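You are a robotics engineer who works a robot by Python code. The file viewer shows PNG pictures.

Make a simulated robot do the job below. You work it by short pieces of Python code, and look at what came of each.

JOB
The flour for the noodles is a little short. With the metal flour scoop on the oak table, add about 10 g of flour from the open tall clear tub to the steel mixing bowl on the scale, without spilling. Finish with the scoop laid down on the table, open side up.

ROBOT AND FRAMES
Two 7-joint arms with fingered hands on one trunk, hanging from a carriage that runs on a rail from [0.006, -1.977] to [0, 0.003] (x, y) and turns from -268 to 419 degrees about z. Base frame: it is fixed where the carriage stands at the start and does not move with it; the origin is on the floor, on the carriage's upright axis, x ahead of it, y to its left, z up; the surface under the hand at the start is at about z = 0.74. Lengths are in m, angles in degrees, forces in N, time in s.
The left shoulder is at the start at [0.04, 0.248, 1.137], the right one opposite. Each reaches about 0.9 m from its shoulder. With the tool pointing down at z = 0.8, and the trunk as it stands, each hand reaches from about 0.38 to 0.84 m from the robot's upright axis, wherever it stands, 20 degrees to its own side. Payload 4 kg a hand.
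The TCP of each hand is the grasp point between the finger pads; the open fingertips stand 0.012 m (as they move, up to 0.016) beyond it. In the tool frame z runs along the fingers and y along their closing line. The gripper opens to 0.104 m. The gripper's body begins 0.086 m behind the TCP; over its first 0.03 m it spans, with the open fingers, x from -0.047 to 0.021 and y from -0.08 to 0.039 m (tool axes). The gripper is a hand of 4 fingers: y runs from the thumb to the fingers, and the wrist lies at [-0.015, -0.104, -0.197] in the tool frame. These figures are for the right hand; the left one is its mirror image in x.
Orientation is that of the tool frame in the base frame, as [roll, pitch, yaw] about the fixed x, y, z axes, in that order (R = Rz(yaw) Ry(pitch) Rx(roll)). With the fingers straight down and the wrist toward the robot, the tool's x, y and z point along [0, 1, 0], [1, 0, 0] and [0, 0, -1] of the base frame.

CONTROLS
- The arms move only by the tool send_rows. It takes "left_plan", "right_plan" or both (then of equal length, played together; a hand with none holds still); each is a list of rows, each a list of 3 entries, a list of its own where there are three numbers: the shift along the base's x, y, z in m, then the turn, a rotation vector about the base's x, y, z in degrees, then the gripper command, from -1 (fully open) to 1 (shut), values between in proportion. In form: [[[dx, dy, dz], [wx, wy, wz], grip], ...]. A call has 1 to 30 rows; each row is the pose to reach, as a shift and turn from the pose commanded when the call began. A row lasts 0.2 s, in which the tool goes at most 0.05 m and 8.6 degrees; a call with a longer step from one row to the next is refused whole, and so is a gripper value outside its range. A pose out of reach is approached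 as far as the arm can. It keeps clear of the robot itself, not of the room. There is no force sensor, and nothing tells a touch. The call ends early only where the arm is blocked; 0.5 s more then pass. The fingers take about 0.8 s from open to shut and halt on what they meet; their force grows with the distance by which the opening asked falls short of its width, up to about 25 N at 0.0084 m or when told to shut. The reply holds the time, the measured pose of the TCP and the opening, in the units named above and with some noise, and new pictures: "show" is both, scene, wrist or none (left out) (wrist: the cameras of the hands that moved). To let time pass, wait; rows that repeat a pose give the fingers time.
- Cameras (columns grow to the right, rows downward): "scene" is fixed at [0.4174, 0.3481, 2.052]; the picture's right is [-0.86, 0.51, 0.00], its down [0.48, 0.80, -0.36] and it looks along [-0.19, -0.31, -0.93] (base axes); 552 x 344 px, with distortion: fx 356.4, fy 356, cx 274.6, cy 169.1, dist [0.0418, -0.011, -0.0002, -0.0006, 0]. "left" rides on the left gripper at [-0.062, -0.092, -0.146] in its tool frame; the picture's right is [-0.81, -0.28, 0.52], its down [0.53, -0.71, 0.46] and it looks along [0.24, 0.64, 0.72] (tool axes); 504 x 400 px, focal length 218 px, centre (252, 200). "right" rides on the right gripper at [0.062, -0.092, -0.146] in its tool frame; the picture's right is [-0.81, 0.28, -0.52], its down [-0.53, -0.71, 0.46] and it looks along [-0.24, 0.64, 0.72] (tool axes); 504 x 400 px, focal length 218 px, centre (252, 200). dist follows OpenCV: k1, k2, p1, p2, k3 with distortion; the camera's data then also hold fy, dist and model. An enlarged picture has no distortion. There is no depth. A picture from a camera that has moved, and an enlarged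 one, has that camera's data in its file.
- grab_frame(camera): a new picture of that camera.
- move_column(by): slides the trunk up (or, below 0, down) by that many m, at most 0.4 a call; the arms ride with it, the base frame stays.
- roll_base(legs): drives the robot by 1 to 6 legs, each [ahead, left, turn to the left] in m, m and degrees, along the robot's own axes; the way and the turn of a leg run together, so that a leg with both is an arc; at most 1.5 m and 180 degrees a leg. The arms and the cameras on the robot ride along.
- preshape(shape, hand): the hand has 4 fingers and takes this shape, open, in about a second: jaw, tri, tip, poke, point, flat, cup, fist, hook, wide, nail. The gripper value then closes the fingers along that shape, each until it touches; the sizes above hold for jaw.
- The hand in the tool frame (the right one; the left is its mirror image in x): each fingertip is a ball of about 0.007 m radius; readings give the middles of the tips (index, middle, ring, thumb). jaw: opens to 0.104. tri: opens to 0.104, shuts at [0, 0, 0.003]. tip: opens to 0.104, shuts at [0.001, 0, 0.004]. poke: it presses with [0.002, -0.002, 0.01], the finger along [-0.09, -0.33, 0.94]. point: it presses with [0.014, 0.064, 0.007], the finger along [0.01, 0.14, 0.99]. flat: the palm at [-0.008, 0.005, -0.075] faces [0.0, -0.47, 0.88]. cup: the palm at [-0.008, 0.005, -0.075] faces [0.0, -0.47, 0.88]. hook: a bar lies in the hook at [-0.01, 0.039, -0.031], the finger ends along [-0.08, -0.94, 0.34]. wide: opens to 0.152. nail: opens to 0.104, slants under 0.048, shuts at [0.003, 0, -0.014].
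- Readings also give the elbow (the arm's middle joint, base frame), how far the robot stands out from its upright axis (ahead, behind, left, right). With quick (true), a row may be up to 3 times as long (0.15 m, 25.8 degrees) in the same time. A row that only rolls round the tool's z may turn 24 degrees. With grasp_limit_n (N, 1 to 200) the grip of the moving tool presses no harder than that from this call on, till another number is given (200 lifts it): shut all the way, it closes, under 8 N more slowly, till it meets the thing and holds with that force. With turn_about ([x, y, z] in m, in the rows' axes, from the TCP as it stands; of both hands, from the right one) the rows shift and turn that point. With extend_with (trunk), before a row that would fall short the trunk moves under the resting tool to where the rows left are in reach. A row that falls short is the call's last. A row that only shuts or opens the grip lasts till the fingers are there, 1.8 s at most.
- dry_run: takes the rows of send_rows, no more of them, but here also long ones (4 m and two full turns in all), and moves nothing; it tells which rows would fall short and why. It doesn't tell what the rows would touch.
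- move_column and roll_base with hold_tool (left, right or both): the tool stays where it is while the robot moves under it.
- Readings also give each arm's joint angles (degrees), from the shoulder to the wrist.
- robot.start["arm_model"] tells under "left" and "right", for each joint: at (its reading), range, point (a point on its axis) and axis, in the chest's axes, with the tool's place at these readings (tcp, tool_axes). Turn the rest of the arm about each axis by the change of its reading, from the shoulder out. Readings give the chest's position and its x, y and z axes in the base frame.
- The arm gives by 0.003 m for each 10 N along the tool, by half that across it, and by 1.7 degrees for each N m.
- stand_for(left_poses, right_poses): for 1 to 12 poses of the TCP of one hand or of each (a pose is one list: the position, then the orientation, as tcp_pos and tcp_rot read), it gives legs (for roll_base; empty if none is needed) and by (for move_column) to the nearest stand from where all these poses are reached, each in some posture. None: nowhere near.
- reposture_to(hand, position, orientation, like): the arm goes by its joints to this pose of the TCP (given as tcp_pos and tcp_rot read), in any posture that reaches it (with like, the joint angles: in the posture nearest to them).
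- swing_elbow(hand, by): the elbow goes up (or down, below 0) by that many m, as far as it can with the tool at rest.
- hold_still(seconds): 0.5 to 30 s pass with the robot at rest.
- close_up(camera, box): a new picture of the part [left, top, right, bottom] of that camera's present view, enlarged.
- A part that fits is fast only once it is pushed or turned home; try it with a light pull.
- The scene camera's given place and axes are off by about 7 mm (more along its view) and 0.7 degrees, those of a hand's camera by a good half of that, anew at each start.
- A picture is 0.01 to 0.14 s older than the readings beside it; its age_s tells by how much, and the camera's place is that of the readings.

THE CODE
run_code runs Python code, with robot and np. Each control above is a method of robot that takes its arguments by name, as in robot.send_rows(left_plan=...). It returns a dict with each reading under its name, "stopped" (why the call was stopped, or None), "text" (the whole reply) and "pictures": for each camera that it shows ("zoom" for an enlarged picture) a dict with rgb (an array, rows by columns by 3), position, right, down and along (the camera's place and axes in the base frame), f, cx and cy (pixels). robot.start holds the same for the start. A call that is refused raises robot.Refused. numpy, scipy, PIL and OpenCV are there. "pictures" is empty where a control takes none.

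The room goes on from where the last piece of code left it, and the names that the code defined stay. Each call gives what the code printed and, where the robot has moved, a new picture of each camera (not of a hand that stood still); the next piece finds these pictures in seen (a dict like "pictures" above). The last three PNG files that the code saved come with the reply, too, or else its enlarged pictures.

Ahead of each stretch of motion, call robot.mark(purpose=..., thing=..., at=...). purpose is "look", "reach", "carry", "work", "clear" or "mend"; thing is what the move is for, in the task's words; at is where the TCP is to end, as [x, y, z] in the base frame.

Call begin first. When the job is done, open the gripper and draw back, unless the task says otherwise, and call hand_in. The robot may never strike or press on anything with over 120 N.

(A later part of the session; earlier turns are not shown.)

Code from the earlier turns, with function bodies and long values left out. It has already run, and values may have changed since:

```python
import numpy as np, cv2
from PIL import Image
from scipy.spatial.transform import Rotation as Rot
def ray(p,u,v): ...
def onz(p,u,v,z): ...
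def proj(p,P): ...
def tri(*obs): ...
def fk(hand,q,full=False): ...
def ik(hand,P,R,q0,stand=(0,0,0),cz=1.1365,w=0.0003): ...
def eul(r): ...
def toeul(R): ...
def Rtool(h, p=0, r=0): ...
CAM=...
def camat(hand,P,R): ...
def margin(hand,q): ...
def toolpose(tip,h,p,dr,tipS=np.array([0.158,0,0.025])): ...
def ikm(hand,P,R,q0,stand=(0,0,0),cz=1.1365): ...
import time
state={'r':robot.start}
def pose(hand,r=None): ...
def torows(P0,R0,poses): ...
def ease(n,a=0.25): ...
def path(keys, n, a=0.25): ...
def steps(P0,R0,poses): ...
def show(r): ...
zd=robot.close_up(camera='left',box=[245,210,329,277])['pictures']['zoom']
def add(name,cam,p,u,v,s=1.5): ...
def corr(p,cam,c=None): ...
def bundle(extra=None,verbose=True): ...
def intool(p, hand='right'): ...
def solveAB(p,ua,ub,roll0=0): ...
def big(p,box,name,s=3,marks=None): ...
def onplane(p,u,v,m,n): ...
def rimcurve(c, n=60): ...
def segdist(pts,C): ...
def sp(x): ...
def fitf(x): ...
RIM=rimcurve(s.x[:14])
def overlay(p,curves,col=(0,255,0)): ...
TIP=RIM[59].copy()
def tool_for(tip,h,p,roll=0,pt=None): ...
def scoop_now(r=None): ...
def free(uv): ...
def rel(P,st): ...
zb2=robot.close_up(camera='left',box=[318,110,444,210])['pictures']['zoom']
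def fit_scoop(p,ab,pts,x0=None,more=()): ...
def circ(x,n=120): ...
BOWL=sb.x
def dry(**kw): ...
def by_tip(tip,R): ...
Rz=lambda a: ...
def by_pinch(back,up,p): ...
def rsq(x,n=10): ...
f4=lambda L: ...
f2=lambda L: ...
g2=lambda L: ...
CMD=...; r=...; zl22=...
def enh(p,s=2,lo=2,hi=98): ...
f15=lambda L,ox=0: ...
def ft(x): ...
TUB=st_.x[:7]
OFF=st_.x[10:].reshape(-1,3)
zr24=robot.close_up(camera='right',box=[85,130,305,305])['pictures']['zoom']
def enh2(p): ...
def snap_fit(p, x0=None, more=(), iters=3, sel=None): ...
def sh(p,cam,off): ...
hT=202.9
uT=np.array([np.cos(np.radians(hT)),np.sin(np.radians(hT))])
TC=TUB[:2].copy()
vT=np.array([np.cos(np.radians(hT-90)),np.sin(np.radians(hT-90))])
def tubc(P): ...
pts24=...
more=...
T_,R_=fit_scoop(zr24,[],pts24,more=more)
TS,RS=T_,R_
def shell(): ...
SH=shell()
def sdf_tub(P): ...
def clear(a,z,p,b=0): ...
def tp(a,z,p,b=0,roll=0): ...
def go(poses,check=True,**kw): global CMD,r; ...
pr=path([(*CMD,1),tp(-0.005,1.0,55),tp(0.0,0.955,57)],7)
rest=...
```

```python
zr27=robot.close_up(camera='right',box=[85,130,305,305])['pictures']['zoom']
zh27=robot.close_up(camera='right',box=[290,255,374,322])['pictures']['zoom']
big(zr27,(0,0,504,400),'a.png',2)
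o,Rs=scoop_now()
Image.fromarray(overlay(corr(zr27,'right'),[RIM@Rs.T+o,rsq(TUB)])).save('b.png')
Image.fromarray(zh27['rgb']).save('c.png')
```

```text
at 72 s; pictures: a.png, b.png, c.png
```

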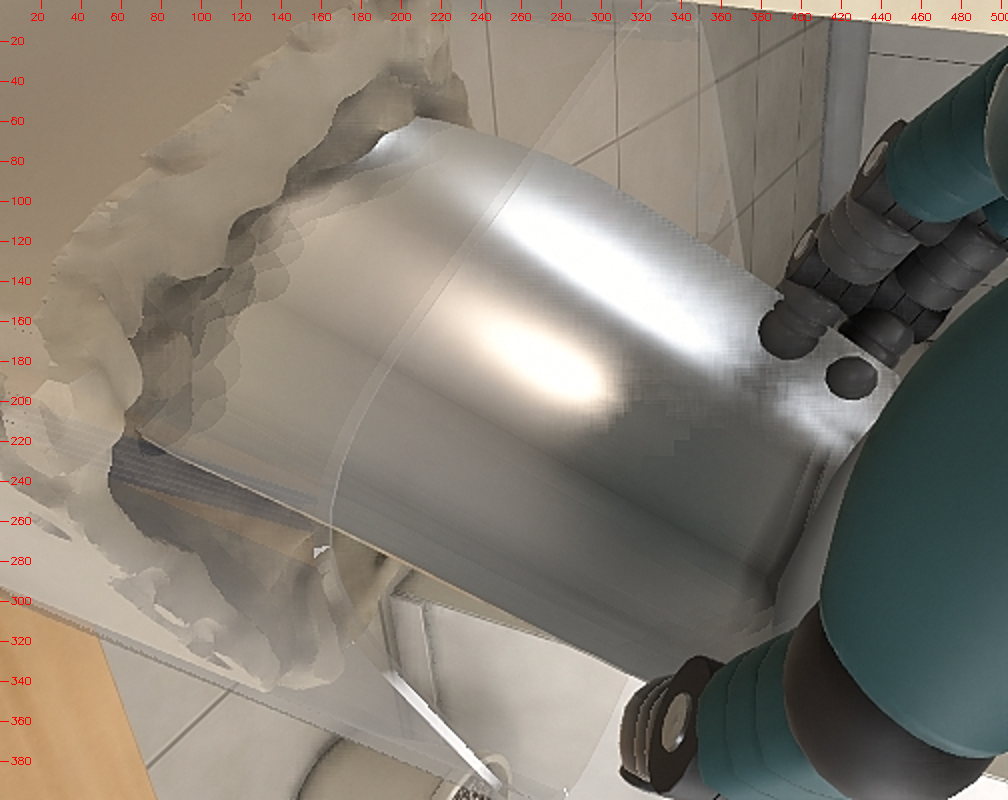

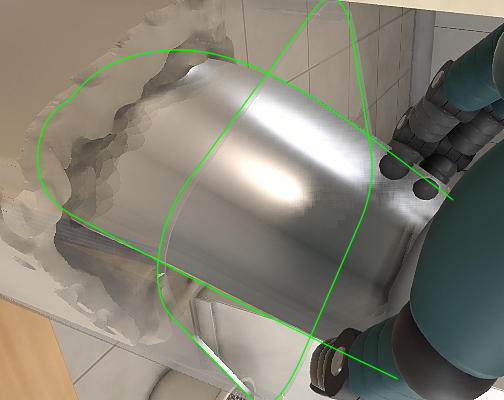

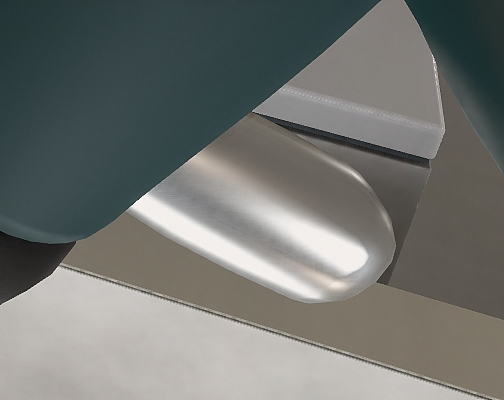

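```python
dR=Rot.from_euler('y',-2.5,degrees=True).as_matrix(); gp=np.array([0,0,0.003])
TS=gp+dR@(TS-gp); RS=dR@RS
P_,R_=CMD; print('tip now',tubc(P_+R_@(TS+RS@TIP)),Rot.from_matrix(R_@RS).as_euler('ZYX',degrees=True))
ks=[(0.035,0.923,52),(0.038,0.929,48),(0.039,0.937,43.5),(0.039,0.947,38.5),(0.039,0.958,33),(0.039,0.969,27),(0.039,0.980,21),(0.039,0.991,15),(0.038,1.002,9),(0.037,1.013,3),(0.035,1.024,-2),(0.033,1.034,-5),(0.032,1.04,-6)]
for k in ks: print(k,clear(*k))
pr=[tp(*k) for k in ks]; print(steps(*CMD,pr))
robot.mark(purpose='work',thing='flour in the tall clear tub',at=pr[-1][0].tolist())
if go(pr):
    zr28=robot.close_up(camera='right',box=[85,130,305,305])['pictures']['zoom']
    zl28=robot.close_up(camera='left',box=[230,65,330,150])['pictures']['zoom']
    zs28=robot.close_up(camera='scene',box=[360,90,440,170])['pictures']['zoom']
```

```text
tip now [[ 0.0296 -0.0003  0.9206]] [-156.8169   54.4938 -179.8212]
(0.035, 0.923, 52) (np.float64(0.0111), np.float64(0.0145), np.float64(0.0048))
(0.038, 0.929, 48) (np.float64(0.0087), np.float64(0.0124), np.float64(0.0067))
(0.039, 0.937, 43.5) (np.float64(0.0084), np.float64(0.0098), np.float64(0.0095))
(0.039, 0.947, 38.5) (np.float64(0.0092), np.float64(0.0079), np.float64(0.0132))
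(0.039, 0.958, 33) (np.float64(0.0099), np.float64(0.0076), np.float64(0.0166))
(0.039, 0.969, 27) (np.float64(0.0107), np.float64(0.0063), np.float64(0.0185))
(0.039, 0.98, 21) (np.float64(0.0113), np.float64(0.0067), np.float64(0.0198))
(0.039, 0.991, 15) (np.float64(0.0119), np.float64(0.0073), np.float64(0.0206))
(0.038, 1.002, 9) (np.float64(0.0134), np.float64(0.0087), np.float64(0.0209))
(0.037, 1.013, 3) (np.float64(0.0183), np.float64(0.0103), np.float64(0.0209))
(0.035, 1.024, -2) (np.float64(0.0275), np.float64(0.0134), np.float64(0.0213))
(0.033, 1.034, -5) (np.float64(0.037), np.float64(0.0188), np.float64(0.0247))
(0.032, 1.04, -6) (np.float64(0.0426), np.float64(0.0233), np.float64(0.0286))
(np.float64(0.0085), np.float64(6.0))
every row is in reach
right fingertips at the last pose, as 
{'stopped': None, 'time': 74.5, 'left_tcp_pos': [-0.634, -0.3469, 1.1415], 'left_tcp_rot': [172.0, 8.2, 149.6], 'left_joint angles': [35.8, 68.3, -28.0, 83.4, 114.8, -83.0, -61.0], 'left_elbow': [-0.5148, -0.7144, 1.2817], 'right_tcp_pos': [-0.1904, 0.098, 1.0483], 'right_tcp_rot': [-176.5, -8.3, -156.0], 'right_gripper_width': 0.0609, 'right_fingertips': [[0.0059, 0.0396, 0.0038], [-0.0115, 0.0406, 0.003], [-0.0272, 0.0333, -0.0003], [0.0007, -0.0391, 0.0032]], 'right_joint angles': [80.4, 52.9, -98.2, 105.6, 47.3, -60.0, 83.4], 'right_elbow': [0.23, 0.0128, 1.3334], 'robot x, y, heading': [0.0027, -0.4883, 127.9], 'chest position': [0.0011, -0.4871, 1.3757]}
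at 75 s; pictures: scene, right, 160_zoom.png, 161_zoom.png, 162_zoom.png
```

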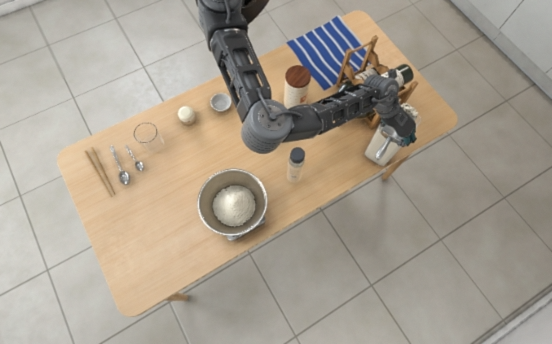

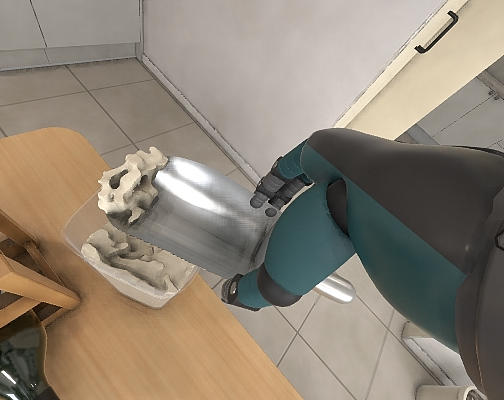

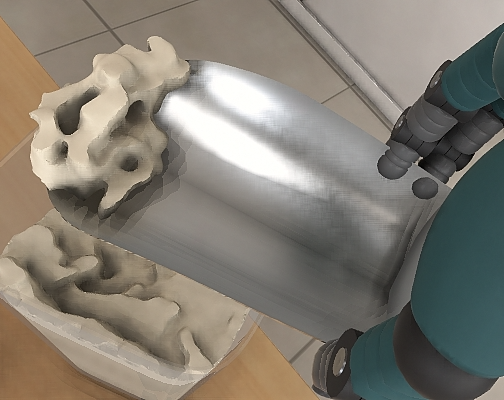

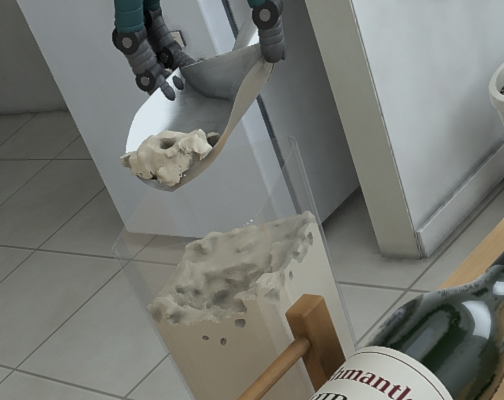

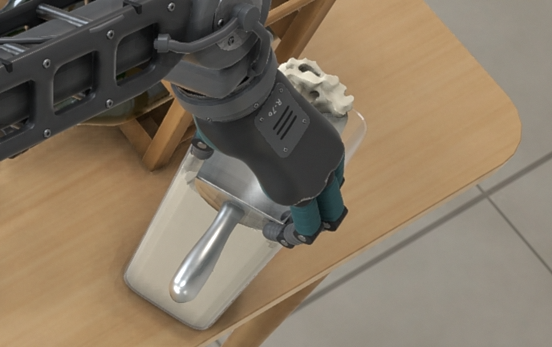

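```python
ks=[(0.029,1.048,-11),(0.025,1.058,-17),(0.021,1.068,-23),(0.018,1.077,-28),(0.016,1.083,-32),(0.015,1.086,-34)]
for k in ks: print(k,clear(*k)[:2],tp(*k)[0])
pr=[tp(*k) for k in ks]; print(steps(*CMD,pr))
robot.mark(purpose='work',thing='flour in the scoop',at=pr[-1][0].tolist())
if go(pr):
    zr29=robot.close_up(camera='right',box=[85,130,305,305])['pictures']['zoom']
    zl29=robot.close_up(camera='left',box=[230,55,330,140])['pictures']['zoom']
    zs29=robot.close_up(camera='scene',box=[360,90,440,170])['pictures']['zoom']
```

```text
(0.029, 1.048, -11) (np.float64(0.05), np.float64(0.0238)) [-0.1869  0.0995  1.0447]
(0.025, 1.058, -17) (np.float64(0.0561), np.float64(0.0249)) [-0.1841  0.1007  1.0426]
(0.021, 1.068, -23) (np.float64(0.0639), np.float64(0.0258)) [-0.1825  0.1014  1.0408]
(0.018, 1.077, -28) (np.float64(0.072), np.float64(0.0268)) [-0.1823  0.1015  1.0401]
(0.016, 1.083, -32) (np.float64(0.0765), np.float64(0.0259)) [-0.1831  0.1012  1.0385]
(0.015, 1.086, -34) (np.float64(0.0787), np.float64(0.0253)) [-0.1836  0.1009  1.0379]
(np.float64(0.0038), np.float64(6.0))
every row is in reach
right fingertips at the last pose, as 
{'stopped': None, 'time': 76.1, 'left_tcp_pos': [-0.6339, -0.3471, 1.1414], 'left_tcp_rot': [172.0, 8.2, 149.7], 'left_joint angles': [36.1, 68.4, -28.0, 83.5, 114.8, -83.2, -60.8], 'left_elbow': [-0.5151, -0.7129, 1.2807], 'right_tcp_pos': [-0.1821, 0.1005, 1.0393], 'right_tcp_rot': [-177.0, -36.5, -155.7], 'right_gripper_width': 0.0617, 'right_fingertips': [[0.0046, 0.0401, 0.004], [-0.0102, 0.0406, 0.0035], [-0.0281, 0.0341, 0.0003], [0.0007, -0.0384, 0.0026]], 'right_joint angles': [71.5, 64.8, -96.0, 105.5, 48.0, -26.0, 88.9], 'right_elbow': [0.298, -0.0071, 1.3166], 'robot x, y, heading': [0.0027, -0.4883, 127.9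], 'chest position': [0.0012, -0.4876, 1.3733]}
at 76 s; pictures: scene, right, 166_zoom.png, 167_zoom.png, 168_zoom.png
```

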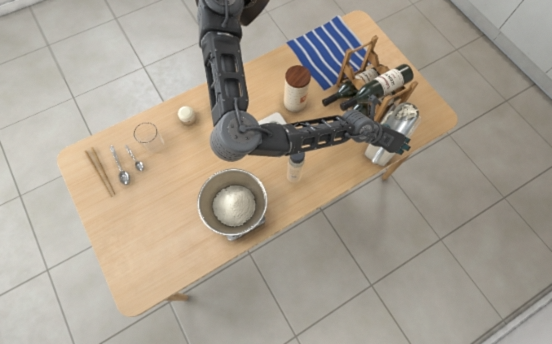

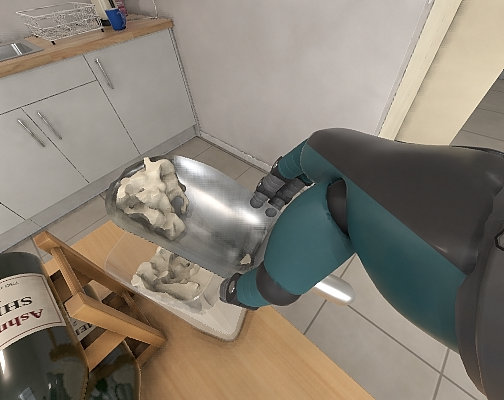

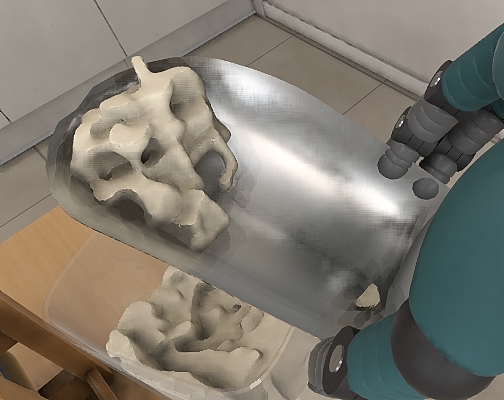

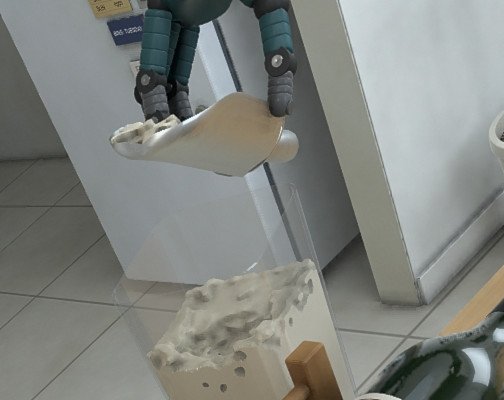

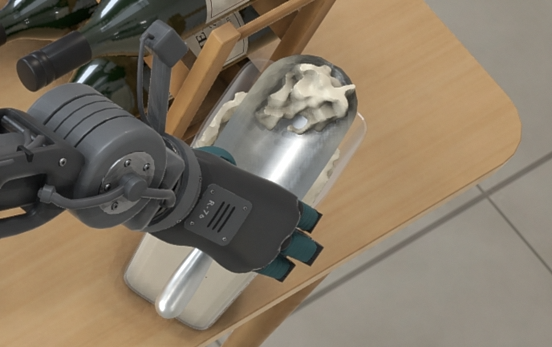

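```python
zr30=robot.close_up(camera='right',box=[95,140,221,260])['pictures']['zoom']
DISP=np.array([tri((corr(zd,'left'),*a),(corr(zb2,'left'),*b))[0] for a,b in [((184,231),(217,319)),((212,252),(221,338)),((333,160),(312,323)),((304,147),(305,302))]]); print(DISP)
def vis(C):
    t=(0.844-DISP[:,2])/(C[2]-DISP[:,2]); Q=DISP+(C-DISP)*t[:,None]; return (np.linalg.norm(Q[:,:2]-BOWL[:2],axis=1)-BOWL[3]).min()
ql=state['r']['left_joint angles']
for hd in (48,56):
  stn=(0.002,-0.488,hd)
  for hh in (130,145):
    q=np.array([75,55,-96,100,48,-50,85.]); out=[]
    for p in (-15,20,45,60,70):
        P,R=tool_for([0.365,-0.035,0.885],hh,p); q,e,er,pts=ikm('right',P,R,q,stand=stn,cz=1.37); out.append(round(margin('right',q)) if e<0.002 else -1)
    print(hd,hh,out)
  tg=np.vstack([DISP,[[0.345,-0.02,0.85],[0.40,-0.08,0.96]]]); cands=[]
  for C in ([0.0,0.26,1.22],[0.05,0.26,1.22],[0.06,0.30,1.24]):
    for h in range(30,91,10):
      for p in (-10,8,20):
        for rr in (-25,-8):
          R=Rtool(h,p,rr); P=np.array(C)-R@CAM['left']['pos']; fr=free(proj(camat('left',P,R),tg))
          if fr>50: cands.append((fr,C,h,p,rr))
  cands.sort(key=lambda t:-t[0])
  for fr,C,h,p,rr in cands[:6]:
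    R=Rtool(h,p,rr); P=np.array(C)-R@CAM['left']['pos']; q,e,er,pts=ikm('left',P,R,ql,stand=stn,cz=1.37)
    print('  ',round(fr),C,h,p,rr,P.round(3),round(margin('left',q)),round(e,4),round(vis(np.array(C)),3),proj(camat('left',P,R),tg[[0,4]]).round().tolist())
```

```text
[[0.3706 0.0626 0.7709]
 [0.3711 0.08   0.771 ]
 [0.3198 0.0815 0.7725]
 [0.3182 0.0599 0.7682]]
48 130 [52, 34, 16, -1, -1]
48 145 [49, 41, 23, 10, -1]
   103 [0.0, 0.26, 1.22] 60 -10 -25 [0.164 0.254 1.139] 29 0.0 -0.003 [[375.0, 238.0], [385.0, 192.0]]
   93 [0.06, 0.3, 1.24] 50 -10 -25 [0.221 0.266 1.159] 9 0.0141 -0.001 [[385.0, 252.0], [390.0, 202.0]]
   89 [0.05, 0.26, 1.22] 90 20 -8 [0.161 0.273 1.075] 12 0.0009 -0.005 [[346.0, 219.0], [391.0, 191.0]]
   88 [0.06, 0.3, 1.24] 50 -10 -8 [0.199 0.293 1.121] 9 0.011 -0.001 [[341.0, 189.0], [347.0, 143.0]]
   87 [0.05, 0.26, 1.22] 50 -10 -25 [0.211 0.226 1.139] 22 0.0 -0.005 [[371.0, 261.0], [375.0, 212.0]]
   86 [0.05, 0.26, 1.22] 80 8 -8 [0.167 0.283 1.081] 16 0.0002 -0.005 [[353.0, 196.0], [390.0, 157.0]]
56 130 [50, 32, 19, 11, -1]
56 145 [50, 41, 23, 15, 10]
   103 [0.0, 0.26, 1.22] 60 -10 -25 [0.164 0.254 1.139] 10 0.0028 -0.003 [[375.0, 238.0], [385.0, 192.0]]
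   93 [0.06, 0.3, 1.24] 50 -10 -25 [0.221 0.266 1.159] 9 0.0278 -0.001 [[385.0, 252.0], [390.0, 202.0]]
   89 [0.05, 0.26, 1.22] 90 20 -8 [0.161 0.273 1.075] 9 0.014 -0.005 [[346.0, 219.0], [391.0, 191.0]]
   88 [0.06, 0.3, 1.24] 50 -10 -8 [0.199 0.293 1.121] 9 0.025 -0.001 [[341.0, 189.0], [347.0, 143.0]]
   87 [0.05, 0.26, 1.22] 50 -10 -25 [0.211 0.226 1.139] 9 0.0108 -0.005 [[371.0, 261.0], [375.0, 212.0]]
   86 [0.05, 0.26, 1.22] 80 8 -8 [0.167 0.283 1.081] 9 0.0131 -0.005 [[353.0, 196.0], [390.0, 157.0]]
at 77 s; pictures: 170_zoom.png
```

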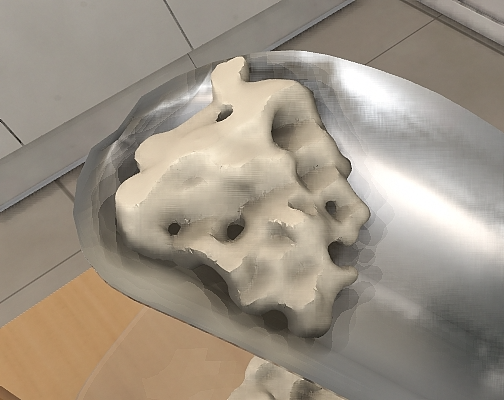

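```python
stc=state['r']['robot x, y, heading']; PLc,RLc=pose('left'); PRc,RRc=CMD
def moved(P,R,stn):
    d=Rz(stn[2]-stc[2]); return np.array([stn[0],stn[1],0])+d@(P-np.array([stc[0],stc[1],0])),d@R
tg=np.vstack([DISP,[[0.345,-0.02,0.85],[0.40,-0.08,0.96]]])
for stn in [(0,-0.15,0),(0,-0.2,10),(0,-0.25,15),(0,-0.3,15),(0,-0.2,20),(0,-0.3,25)]:
    P,R=moved(PLc,RLc,stn); cam=camat('left',P,R); Pr,Rr=moved(PRc,RRc,stn); res=[]
    for hh in (125,145):
        q=np.array([75,55,-96,100,48,-50,85.]); out=[]
        for p in (-15,20,45,60,70):
            P_,R_=tool_for([0.365,-0.035,0.885],hh,p); q,e,er,pts=ikm('right',P_,R_,q,stand=stn,cz=1.37); out.append(round(margin('right',q)) if e<0.002 else -1)
        res.append((hh,out))
    print(stn,cam['position'].round(2),round(free(proj(cam,tg))),round(vis(cam['position']),3),Pr.round(2),round(toeul(Rr)[2]),res)
```

```text
(0, -0.15, 0) [0.42 0.35 1.28] 88 0.001 [ 0.58 -0.36  1.04] 76 [(125, [44, 37, 16, 5, -1]), (145, [46, 41, 26, 25, 22])]
(0, -0.2, 10) [0.33 0.37 1.28] 100 0.005 [ 0.61 -0.31  1.04] 86 [(125, [44, 34, 15, 5, -1]), (145, [48, 40, 22, 15, 18])]
(0, -0.25, 15) [0.28 0.35 1.28] 87 0.001 [ 0.62 -0.31  1.04] 91 [(125, [46, 32, 15, 3, -1]), (145, [46, 42, 22, 11, 13])]
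(0, -0.3, 15) [0.28 0.3  1.28] 73 -0.006 [ 0.62 -0.36  1.04] 91 [(125, [48, 30, 10, 1, -1]), (145, [41, 33, 19, 11, 5])]
(0, -0.2, 20) [0.22 0.42 1.28] 98 0.011 [ 0.62 -0.2   1.04] 96 [(125, [37, 30, 16, 7, 1]), (145, [43, 33, 19, 11, 4])]
(0, -0.3, 25) [0.17 0.33 1.28] 73 -0.001 [ 0.62 -0.25  1.04] 101 [(125, [44, 30, 15, 4, -1]), (145, [45, 44, 21, 10, 3])]
at 77 s; pictures: none, as the robot has not moved
```

```python
pr=path([(*CMD,1),tp(0.02,1.10,-16)],4); print(steps(*CMD,pr))
robot.mark(purpose='carry',thing='flour in the scoop',at=[0.45,-0.10,0.93])
if go(pr):
    r=robot.roll_base(legs=[[0.45,0.011,-120]]); show(r); print(r['text'][:200])
    zr31=robot.close_up(camera='right',box=[85,130,305,305])['pictures']['zoom']
```

```text
(np.float64(0.0154), np.float64(5.65))
every row is in reach
right fingertips at the last pose, as 
{'stopped': None, 'time': 78.1, 'left_tcp_pos': [-0.634, -0.347, 1.1414], 'left_tcp_rot': [172.0, 8.2, 149.7], 'left_joint angles': [36.0, 68.4, -28.0, 83.4, 114.8, -83.1, -60.9], 'left_elbow': [-0.5151, -0.7129, 1.2807], 'right_tcp_pos': [-0.1797, 0.102, 1.0882], 'right_tcp_rot': [-176.4, -18.4, -156.3], 'right_gripper_width': 0.0608, 'right_fingertips': [[0.0062, 0.04, 0.004], [-0.0102, 0.0406, 0.0035], [-0.027, 0.0335, 0.0001], [0.0007, -0.0384, 0.0026]], 'right_joint angles': [82.9, 61.0, -96.8, 109.9, 53.2, -51.7, 82.3], 'right_elbow': [0.2742, 0.0022, 1.3474], 'robot x, y, heading': [0.0027, -0.4883, 127.9], 'chest position': [0.0013, -0.4878, 1.3739]}
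{'stopped': None, 'time': 83.6, 'left_tcp_pos': [0.4342, 0.3382, 1.1414], 'left_tcp_rot': [172.0, 8.2, 30.3], 'left_joint angles': [36.0, 68.4, -28.0, 83.4, 114.8, -83.1, -60.9], 'left_elbow': [0.0574, 0.4123, 1.2823], 'right_tcp_pos': [0.6026, -0.2777, 1.0892], 'right_tcp_rot': [-176.4, -18.5, 84.4], 'right_gripper_width': 0.06, 'right_fingertips': [[0.0062, 0.04, 0.004], [-0.011, 0.0397, 0.004], [-0.0283, 0.033, 0.0006], [-0.0003, -0.0385, 0.0033]], 'right_joint angles': [82.8, 61.0, -96.8, 109.9, 53.2, -51.6, 82.3], 'right_elbow': [0.2974, -0.6262, 1.3476], 'robot x, y, heading': [0.0013, -0.144, 8.7], 'chest position': [0.0003, -0.1455, 1.3742]}
time: 83.6
left_tcp_pos: [0.4342, 0.3382, 1.1414]
left_tcp_rot: [172.0, 8.2, 30.3]
left_gripper_width: 0.1038
left_shape: jaw
left_fingertips: [[-0.006, 0.0578, 0.0028], [0.011, 0.0589, 0.004], [0.028
at 84 s; pictures: scene, right, left, 174_zoom.png
```

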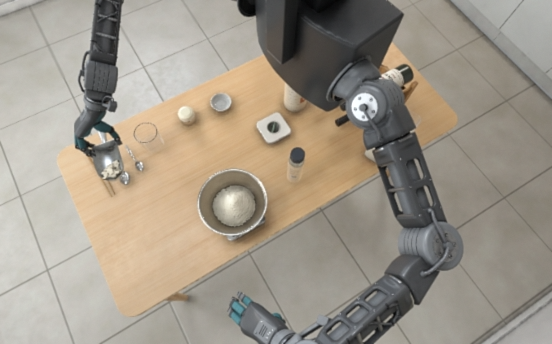

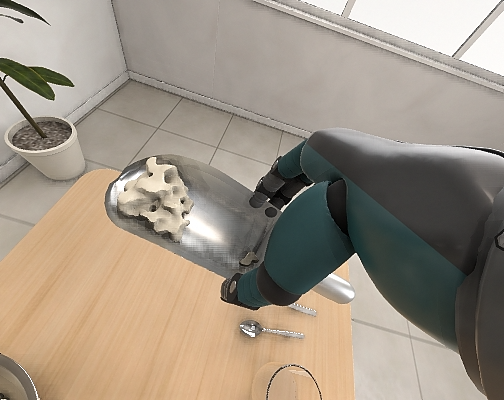

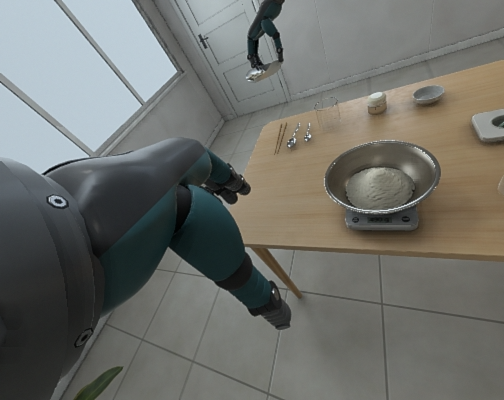

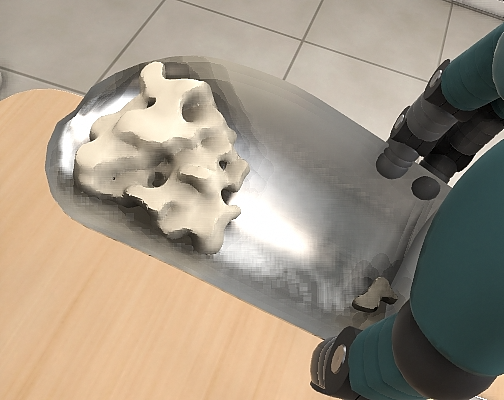

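```python
pts31=[(380,140),(330,106),(280,80),(220,61),(175,57),(135,65),(95,85),(73,112),(57,124),(45,165),(50,198),(68,218),(130,251),(220,293),(310,337)]
T_,R_=fit_scoop(zr31,[],pts31); TS=(TS+T_)/2; RS=Rot.from_matrix([RS,R_]).mean().as_matrix(); print(TS+RS@TIP)
def disp(name=None):
    p=robot.close_up(camera='left',box=[340,175,424,242])['pictures']['zoom']; return p
d0=disp()
CMD=pose('right'); hB=145; LIP=np.array([0.362,-0.036,0.882])
def bp(p,d=(0,0,0),roll=0): return (*tool_for(LIP+np.array(d),hB,p,roll),1)
o,Rs=scoop_now(); t0_=o+Rs@TIP
k1=tool_for([0.46,-0.09,0.98],120,-8)
pr=path([(*CMD,1),(*k1,1),bp(12)],16,0.3); print(steps(*CMD,pr))
robot.mark(purpose='carry',thing='flour in the scoop',at=pr[-1][0].tolist())
if go(pr):
    zr32=robot.close_up(camera='right',box=[45,100,305,305])['pictures']['zoom']
    zl32=robot.close_up(camera='left',box=[305,105,465,240])['pictures']['zoom']
```

```text
fit [-0.0194 -0.0034 -0.0112] [-3.1 -1.6  0.2] tip [ 0.1103 -0.0013  0.0204] rms 0.39
[0.1117 0.0002 0.0219]
(np.float64(0.0254), np.float64(5.7))
every row is in reach
right fingertips at the last pose, as 
{'stopped': None, 'time': 87.1, 'left_tcp_pos': [0.4344, 0.338, 1.1414], 'left_tcp_rot': [172.0, 8.1, 30.3], 'left_joint angles': [35.8, 68.3, -28.0, 83.4, 114.8, -82.9, -61.1], 'left_elbow': [0.0573, 0.4109, 1.2838], 'right_tcp_pos': [0.4489, -0.0955, 0.9193], 'right_tcp_rot': [-176.5, 10.0, 145.5], 'right_gripper_width': 0.06, 'right_fingertips': [[0.0062, 0.04, 0.004], [-0.011, 0.0397, 0.004], [-0.0283, 0.033, 0.0006], [-0.0003, -0.0385, 0.0033]], 'right_joint angles': [72.0, 29.8, -111.3, 106.4, 28.1, -50.3, 54.6], 'right_elbow': [0.3733, -0.4788, 1.2748], 'robot x, y, heading': [0.0013, -0.144, 8.7], 'chest position': [-0.0006, -0.1457, 1.376]}
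at 87 s; pictures: scene, right, 176_zoom.png, 179_zoom.png, 180_zoom.png
```

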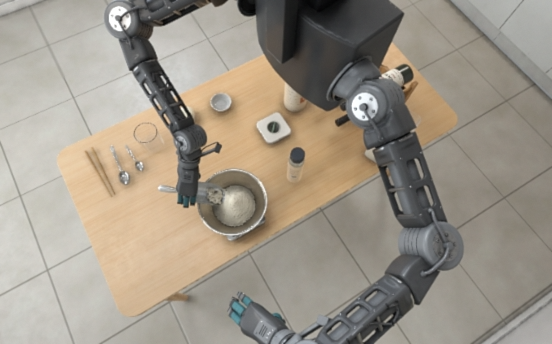

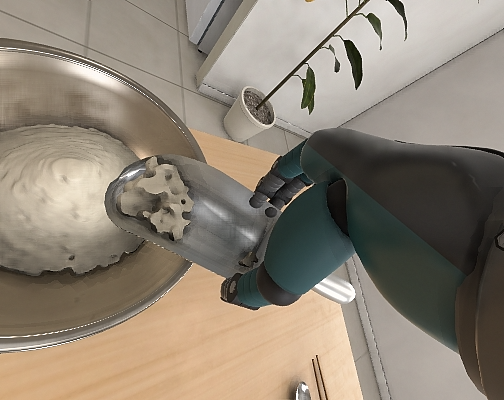

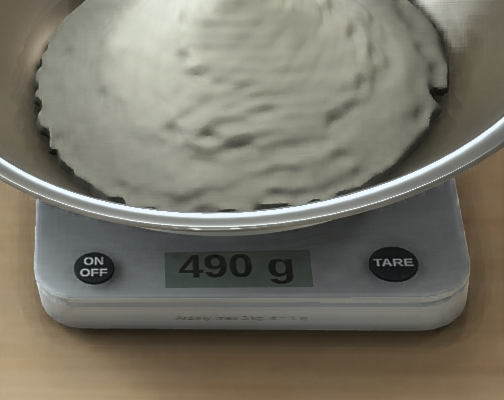

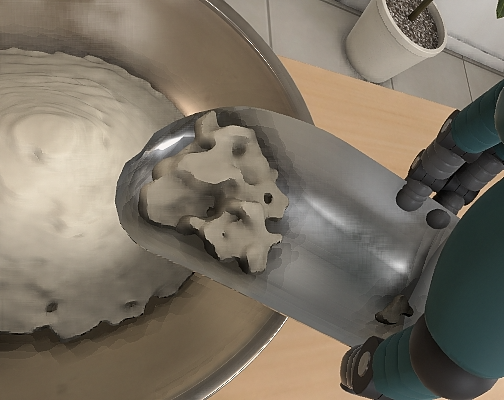

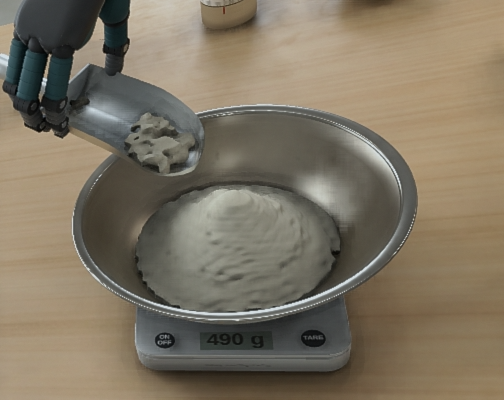

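```python
LIP=np.array([0.358,-0.034,0.872])
def look():
    a=robot.close_up(camera='right',box=[60,120,270,290])['pictures']['zoom']; b=robot.close_up(camera='left',box=[320,130,450,236])['pictures']['zoom']; return a,b
pr=path([(*CMD,1),bp(32)],8,0.3); print(steps(*CMD,pr))
robot.mark(purpose='work',thing='flour into the steel mixing bowl',at=pr[-1][0].tolist())
if go(pr): look()
```

```text
(np.float64(0.0057), np.float64(3.31))
every row is in reach
right fingertips at the last pose, as 
{'stopped': None, 'time': 89.1, 'left_tcp_pos': [0.4345, 0.3381, 1.1415], 'left_tcp_rot': [172.0, 8.1, 30.3], 'left_joint angles': [35.9, 68.3, -28.0, 83.4, 114.8, -83.0, -61.0], 'left_elbow': [0.057, 0.4115, 1.2813], 'right_tcp_pos': [0.4302, -0.0829, 0.9457], 'right_tcp_rot': [-176.3, 30.0, 145.5], 'right_gripper_width': 0.06, 'right_fingertips': [[0.0062, 0.04, 0.004], [-0.011, 0.0397, 0.004], [-0.0283, 0.033, 0.0006], [0.002, -0.0391, 0.0024]], 'right_joint angles': [72.6, 19.4, -114.6, 110.6, 16.7, -75.4, 58.7], 'right_elbow': [0.3864, -0.4214, 1.2654], 'robot x, y, heading': [0.0013, -0.144, 8.7], 'chest position': [0.0005, -0.1472, 1.3751]}
at 89 s; pictures: scene, right, 184_zoom.png, 185_zoom.png
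```

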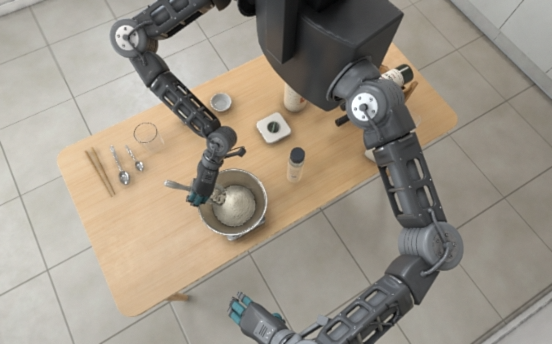

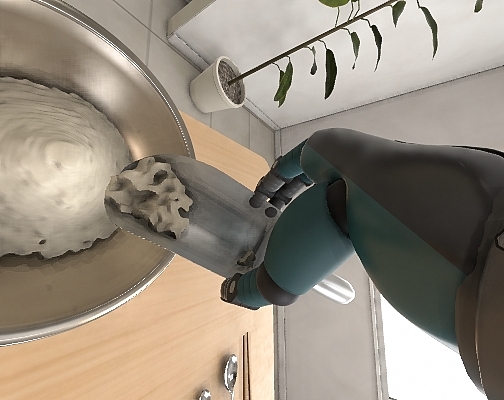

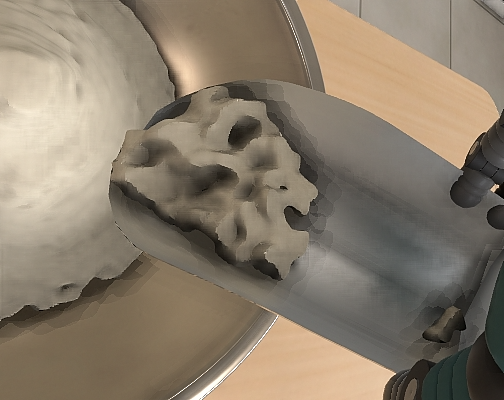

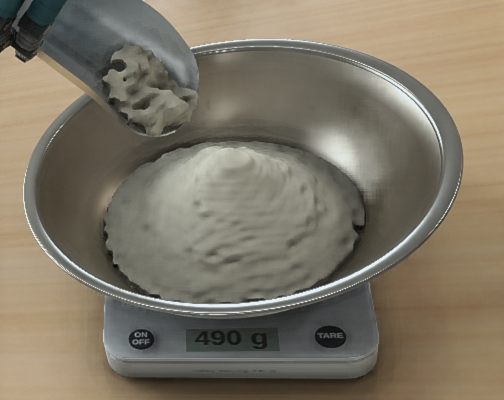

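```python
if go([bp(33),bp(34),bp(35)],check=False):
    time.sleep(0.6); look()
```

```text
{'stopped': None, 'time': 90.8, 'left_tcp_pos': [0.4345, 0.3379, 1.141], 'left_tcp_rot': [171.9, 8.2, 30.2], 'left_joint angles': [36.0, 68.4, -28.0, 83.4, 114.8, -83.1, -60.9], 'left_elbow': [0.056, 0.4133, 1.2812], 'right_tcp_pos': [0.4256, -0.0802, 0.9493], 'right_tcp_rot': [-176.6, 32.8, 145.3], 'right_gripper_width': 0.0597, 'right_fingertips': [[0.0062, 0.04, 0.004], [-0.011, 0.0397, 0.004], [-0.0266, 0.033, 0.0006], [0.002, -0.0391, 0.0024]], 'right_joint angles': [73.4, 17.3, -115.8, 111.0, 15.9, -78.9, 59.5], 'right_elbow': [0.3869, -0.4096, 1.2698], 'robot x, y, heading': [0.0013, -0.144, 8.7], 'chest position': [0.0012, -0.1469, 1.3746]}
at 91 s; pictures: scene, right, 188_zoom.png, 189_zoom.png
```

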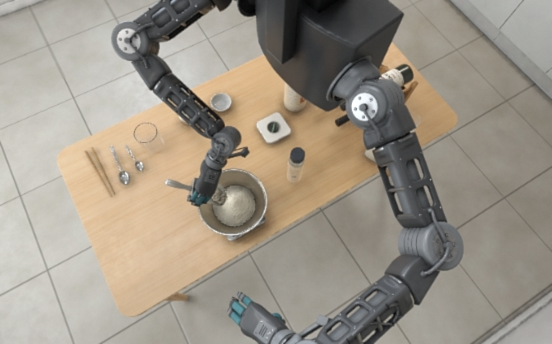

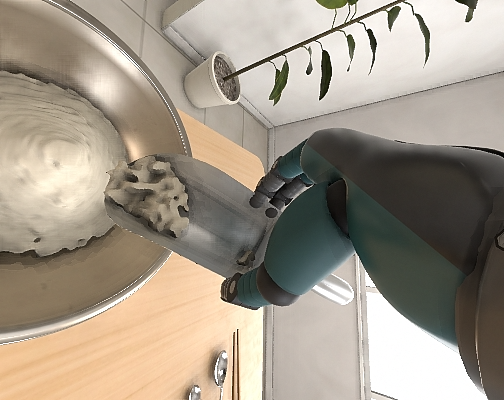

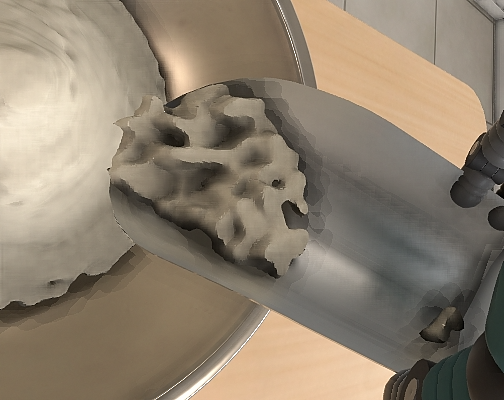

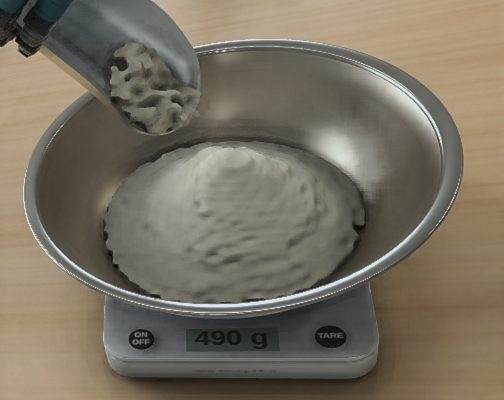

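```python
if go([bp(36),bp(37),bp(38)],check=False):
    time.sleep(0.6); look()
```

```text
{'stopped': None, 'time': 91.8, 'left_tcp_pos': [0.4343, 0.3383, 1.1415], 'left_tcp_rot': [172.1, 8.1, 30.2], 'left_joint angles': [36.0, 68.4, -28.0, 83.4, 114.8, -83.1, -60.8], 'left_elbow': [0.056, 0.4133, 1.2812], 'right_tcp_pos': [0.4224, -0.0767, 0.954], 'right_tcp_rot': [-176.1, 35.9, 145.4], 'right_gripper_width': 0.0597, 'right_fingertips': [[0.0062, 0.04, 0.004], [-0.011, 0.0397, 0.004], [-0.028, 0.0343, -0.0006], [0.002, -0.0391, 0.0024]], 'right_joint angles': [73.3, 15.2, -116.4, 110.9, 15.3, -82.6, 59.2], 'right_elbow': [0.3872, -0.397, 1.2699], 'robot x, y, heading': [0.0013, -0.144, 8.7], 'chest position': [0.0011, -0.1466, 1.3746]}
at 92 s; pictures: scene, right, 192_zoom.png, 193_zoom.png
```

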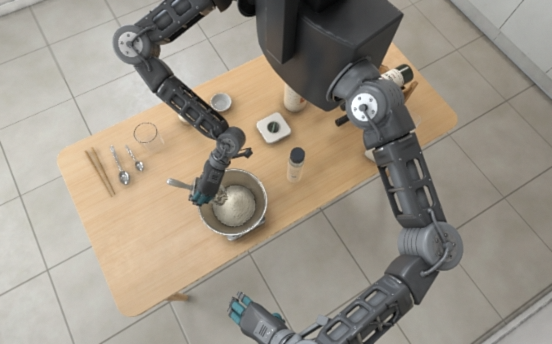

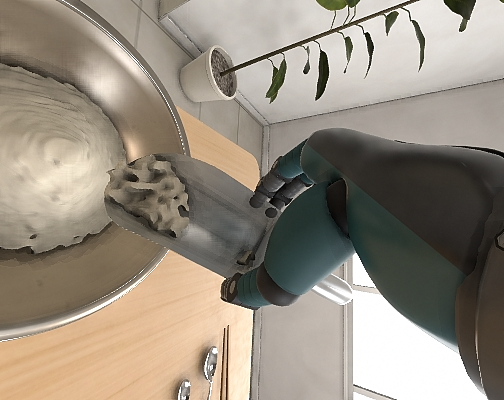

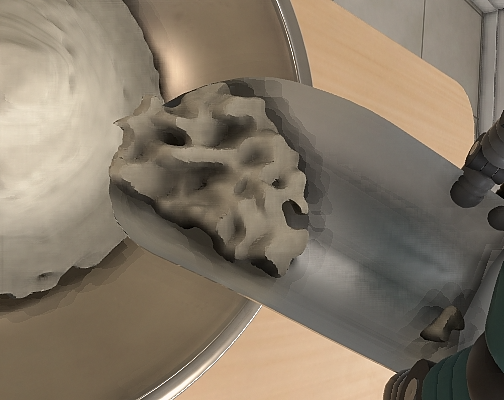

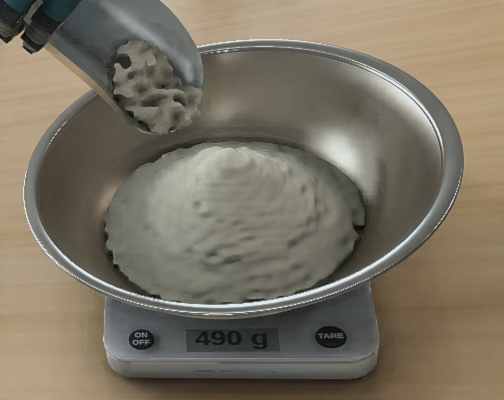

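```python
uB=np.array([np.cos(np.radians(hB)),np.sin(np.radians(hB)),0])
def shake(p,amp,n=2,wait=0.8):
    ax=Rtool(hB,p)[:,0]; ps=[]
    for i in range(n): ps+=[bp(p,ax*amp),bp(p,-ax*amp)]
    ps.append(bp(p))
    go(ps,check=False); time.sleep(wait); return look()
_=shake(38,0.004)
```

```text
{'stopped': None, 'time': 93.2, 'left_tcp_pos': [0.4346, 0.3381, 1.1415], 'left_tcp_rot': [172.1, 8.1, 30.2], 'left_joint angles': [36.0, 68.4, -28.0, 83.4, 114.8, -83.1, -60.8], 'left_elbow': [0.056, 0.4133, 1.2812], 'right_tcp_pos': [0.4229, -0.0774, 0.9549], 'right_tcp_rot': [-176.1, 35.9, 145.4], 'right_gripper_width': 0.0597, 'right_fingertips': [[0.0062, 0.04, 0.004], [-0.011, 0.0397, 0.004], [-0.028, 0.0343, -0.0006], [0.002, -0.0391, 0.0024]], 'right_joint angles': [73.1, 15.3, -116.1, 110.8, 15.3, -82.7, 58.9], 'right_elbow': [0.3877, -0.3998, 1.2678], 'robot x, y, heading': [0.0013, -0.144, 8.7], 'chest position': [0.0013, -0.1468, 1.3746]}
at 93 s; pictures: scene, 196_zoom.png, 197_zoom.png
```

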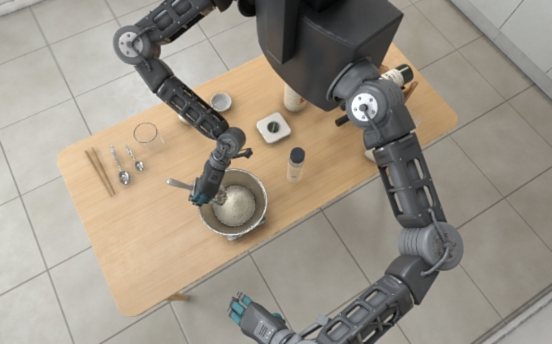

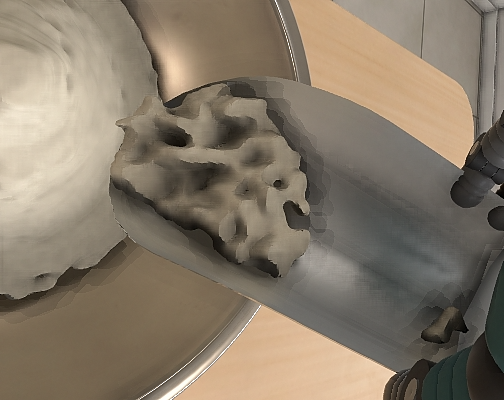

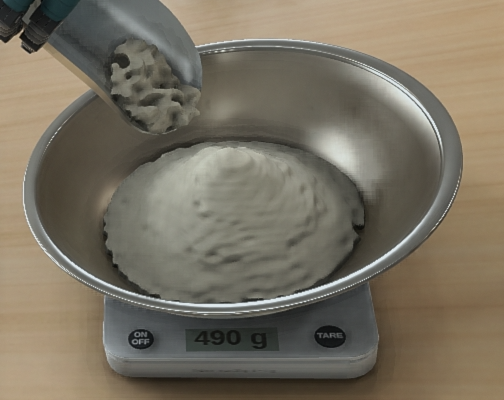

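```python
def shake(p,amp,n=2,wait=0.8,pre=()):
    ax=Rtool(hB,p)[:,0]; ps=[bp(x) for x in pre]
    for i in range(n): ps+=[bp(p,ax*amp),bp(p,-ax*amp)]
    ps.append(bp(p))
    go(ps,check=False); time.sleep(wait); return look()
_=shake(41,0.008,pre=(39.5,41))
```

```text
{'stopped': None, 'time': 95.1, 'left_tcp_pos': [0.4347, 0.3379, 1.1414], 'left_tcp_rot': [172.1, 8.1, 30.2], 'left_joint angles': [35.8, 68.3, -28.0, 83.4, 114.8, -83.0, -61.0], 'left_elbow': [0.0544, 0.4138, 1.2863], 'right_tcp_pos': [0.4196, -0.0753, 0.9577], 'right_tcp_rot': [-176.5, 39.2, 145.2], 'right_gripper_width': 0.0597, 'right_fingertips': [[0.0062, 0.04, 0.004], [-0.011, 0.0397, 0.004], [-0.0272, 0.0332, -0.0001], [0.002, -0.0391, 0.0024]], 'right_joint angles': [72.8, 12.9, -117.1, 110.0, 13.8, -86.1, 59.0], 'right_elbow': [0.3847, -0.3858, 1.2663], 'robot x, y, heading': [0.0013, -0.144, 8.7], 'chest position': [0.0007, -0.146, 1.3743]}
at 95 s; pictures: scene, right, 200_zoom.png, 201_zoom.png
```

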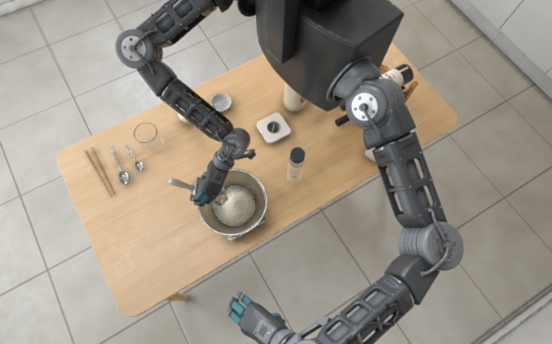

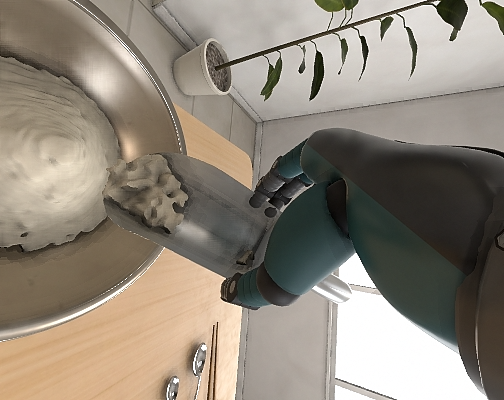

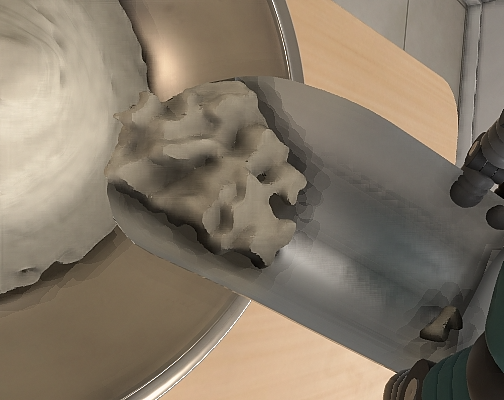

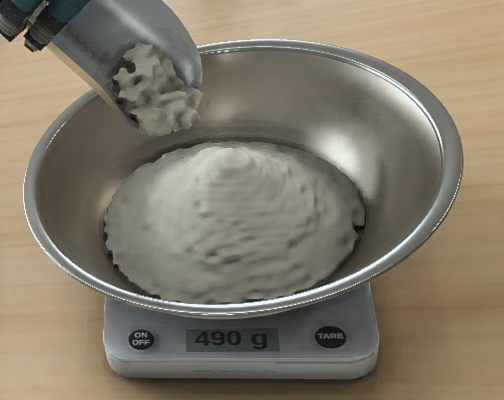

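```python
_=shake(44,0.008,pre=(42.5,44))
```

```text
{'stopped': None, 'time': 97.2, 'left_tcp_pos': [0.4347, 0.338, 1.1415], 'left_tcp_rot': [172.1, 8.1, 30.2], 'left_joint angles': [35.8, 68.3, -28.0, 83.4, 114.8, -83.0, -61.0], 'left_elbow': [0.0544, 0.4138, 1.2863], 'right_tcp_pos': [0.4148, -0.0737, 0.9606], 'right_tcp_rot': [-175.9, 42.0, 145.7], 'right_gripper_width': 0.0597, 'right_fingertips': [[0.0062, 0.04, 0.004], [-0.011, 0.0397, 0.004], [-0.0272, 0.0332, -0.0001], [0.002, -0.0391, 0.0024]], 'right_joint angles': [69.6, 12.4, -115.1, 109.7, 11.0, -90.1, 55.6], 'right_elbow': [0.3767, -0.3826, 1.248], 'robot x, y, heading': [0.0013, -0.144, 8.7], 'chest position': [0.0007, -0.146, 1.3743]}
at 97 s; pictures: scene, right, 204_zoom.png, 205_zoom.png
```

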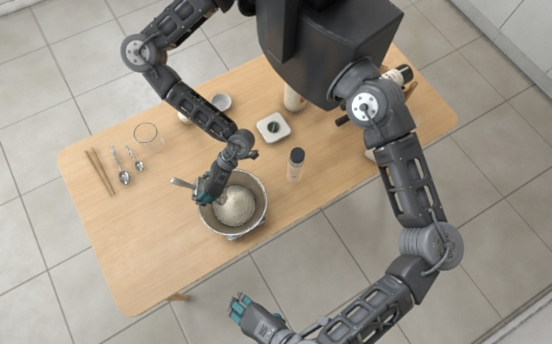

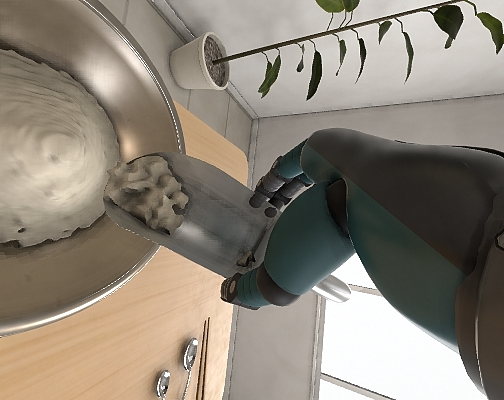

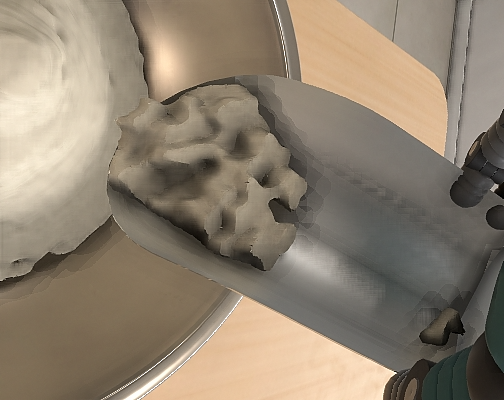

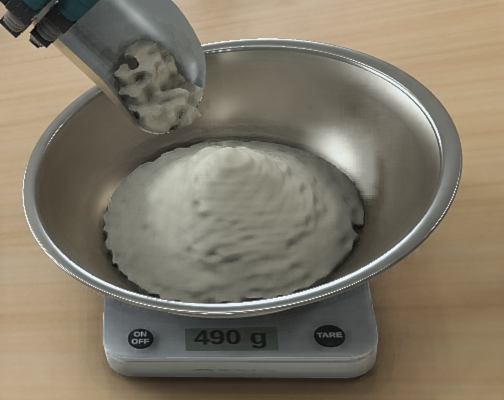

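```python
_=shake(48,0.011,pre=(46,48))
```

```text
{'stopped': None, 'time': 99.0, 'left_tcp_pos': [0.4351, 0.3373, 1.1412], 'left_tcp_rot': [172.1, 8.1, 30.2], 'left_joint angles': [36.0, 68.4, -28.0, 83.4, 114.8, -83.1, -60.9], 'left_elbow': [0.0538, 0.4143, 1.2792], 'right_tcp_pos': [0.41, -0.0684, 0.9674], 'right_tcp_rot': [-176.3, 46.2, 145.7], 'right_gripper_width': 0.0597, 'right_fingertips': [[0.0062, 0.04, 0.004], [-0.011, 0.0397, 0.004], [-0.0272, 0.0332, -0.0001], [0.002, -0.0391, 0.0024]], 'right_joint angles': [69.8, 9.5, -116.3, 109.2, 9.8, -94.3, 55.2], 'right_elbow': [0.3744, -0.3671, 1.2481], 'robot x, y, heading': [0.0013, -0.144, 8.7], 'chest position': [-0.0003, -0.1477, 1.3739]}
at 99 s; pictures: scene, right, 208_zoom.png, 209_zoom.png
```

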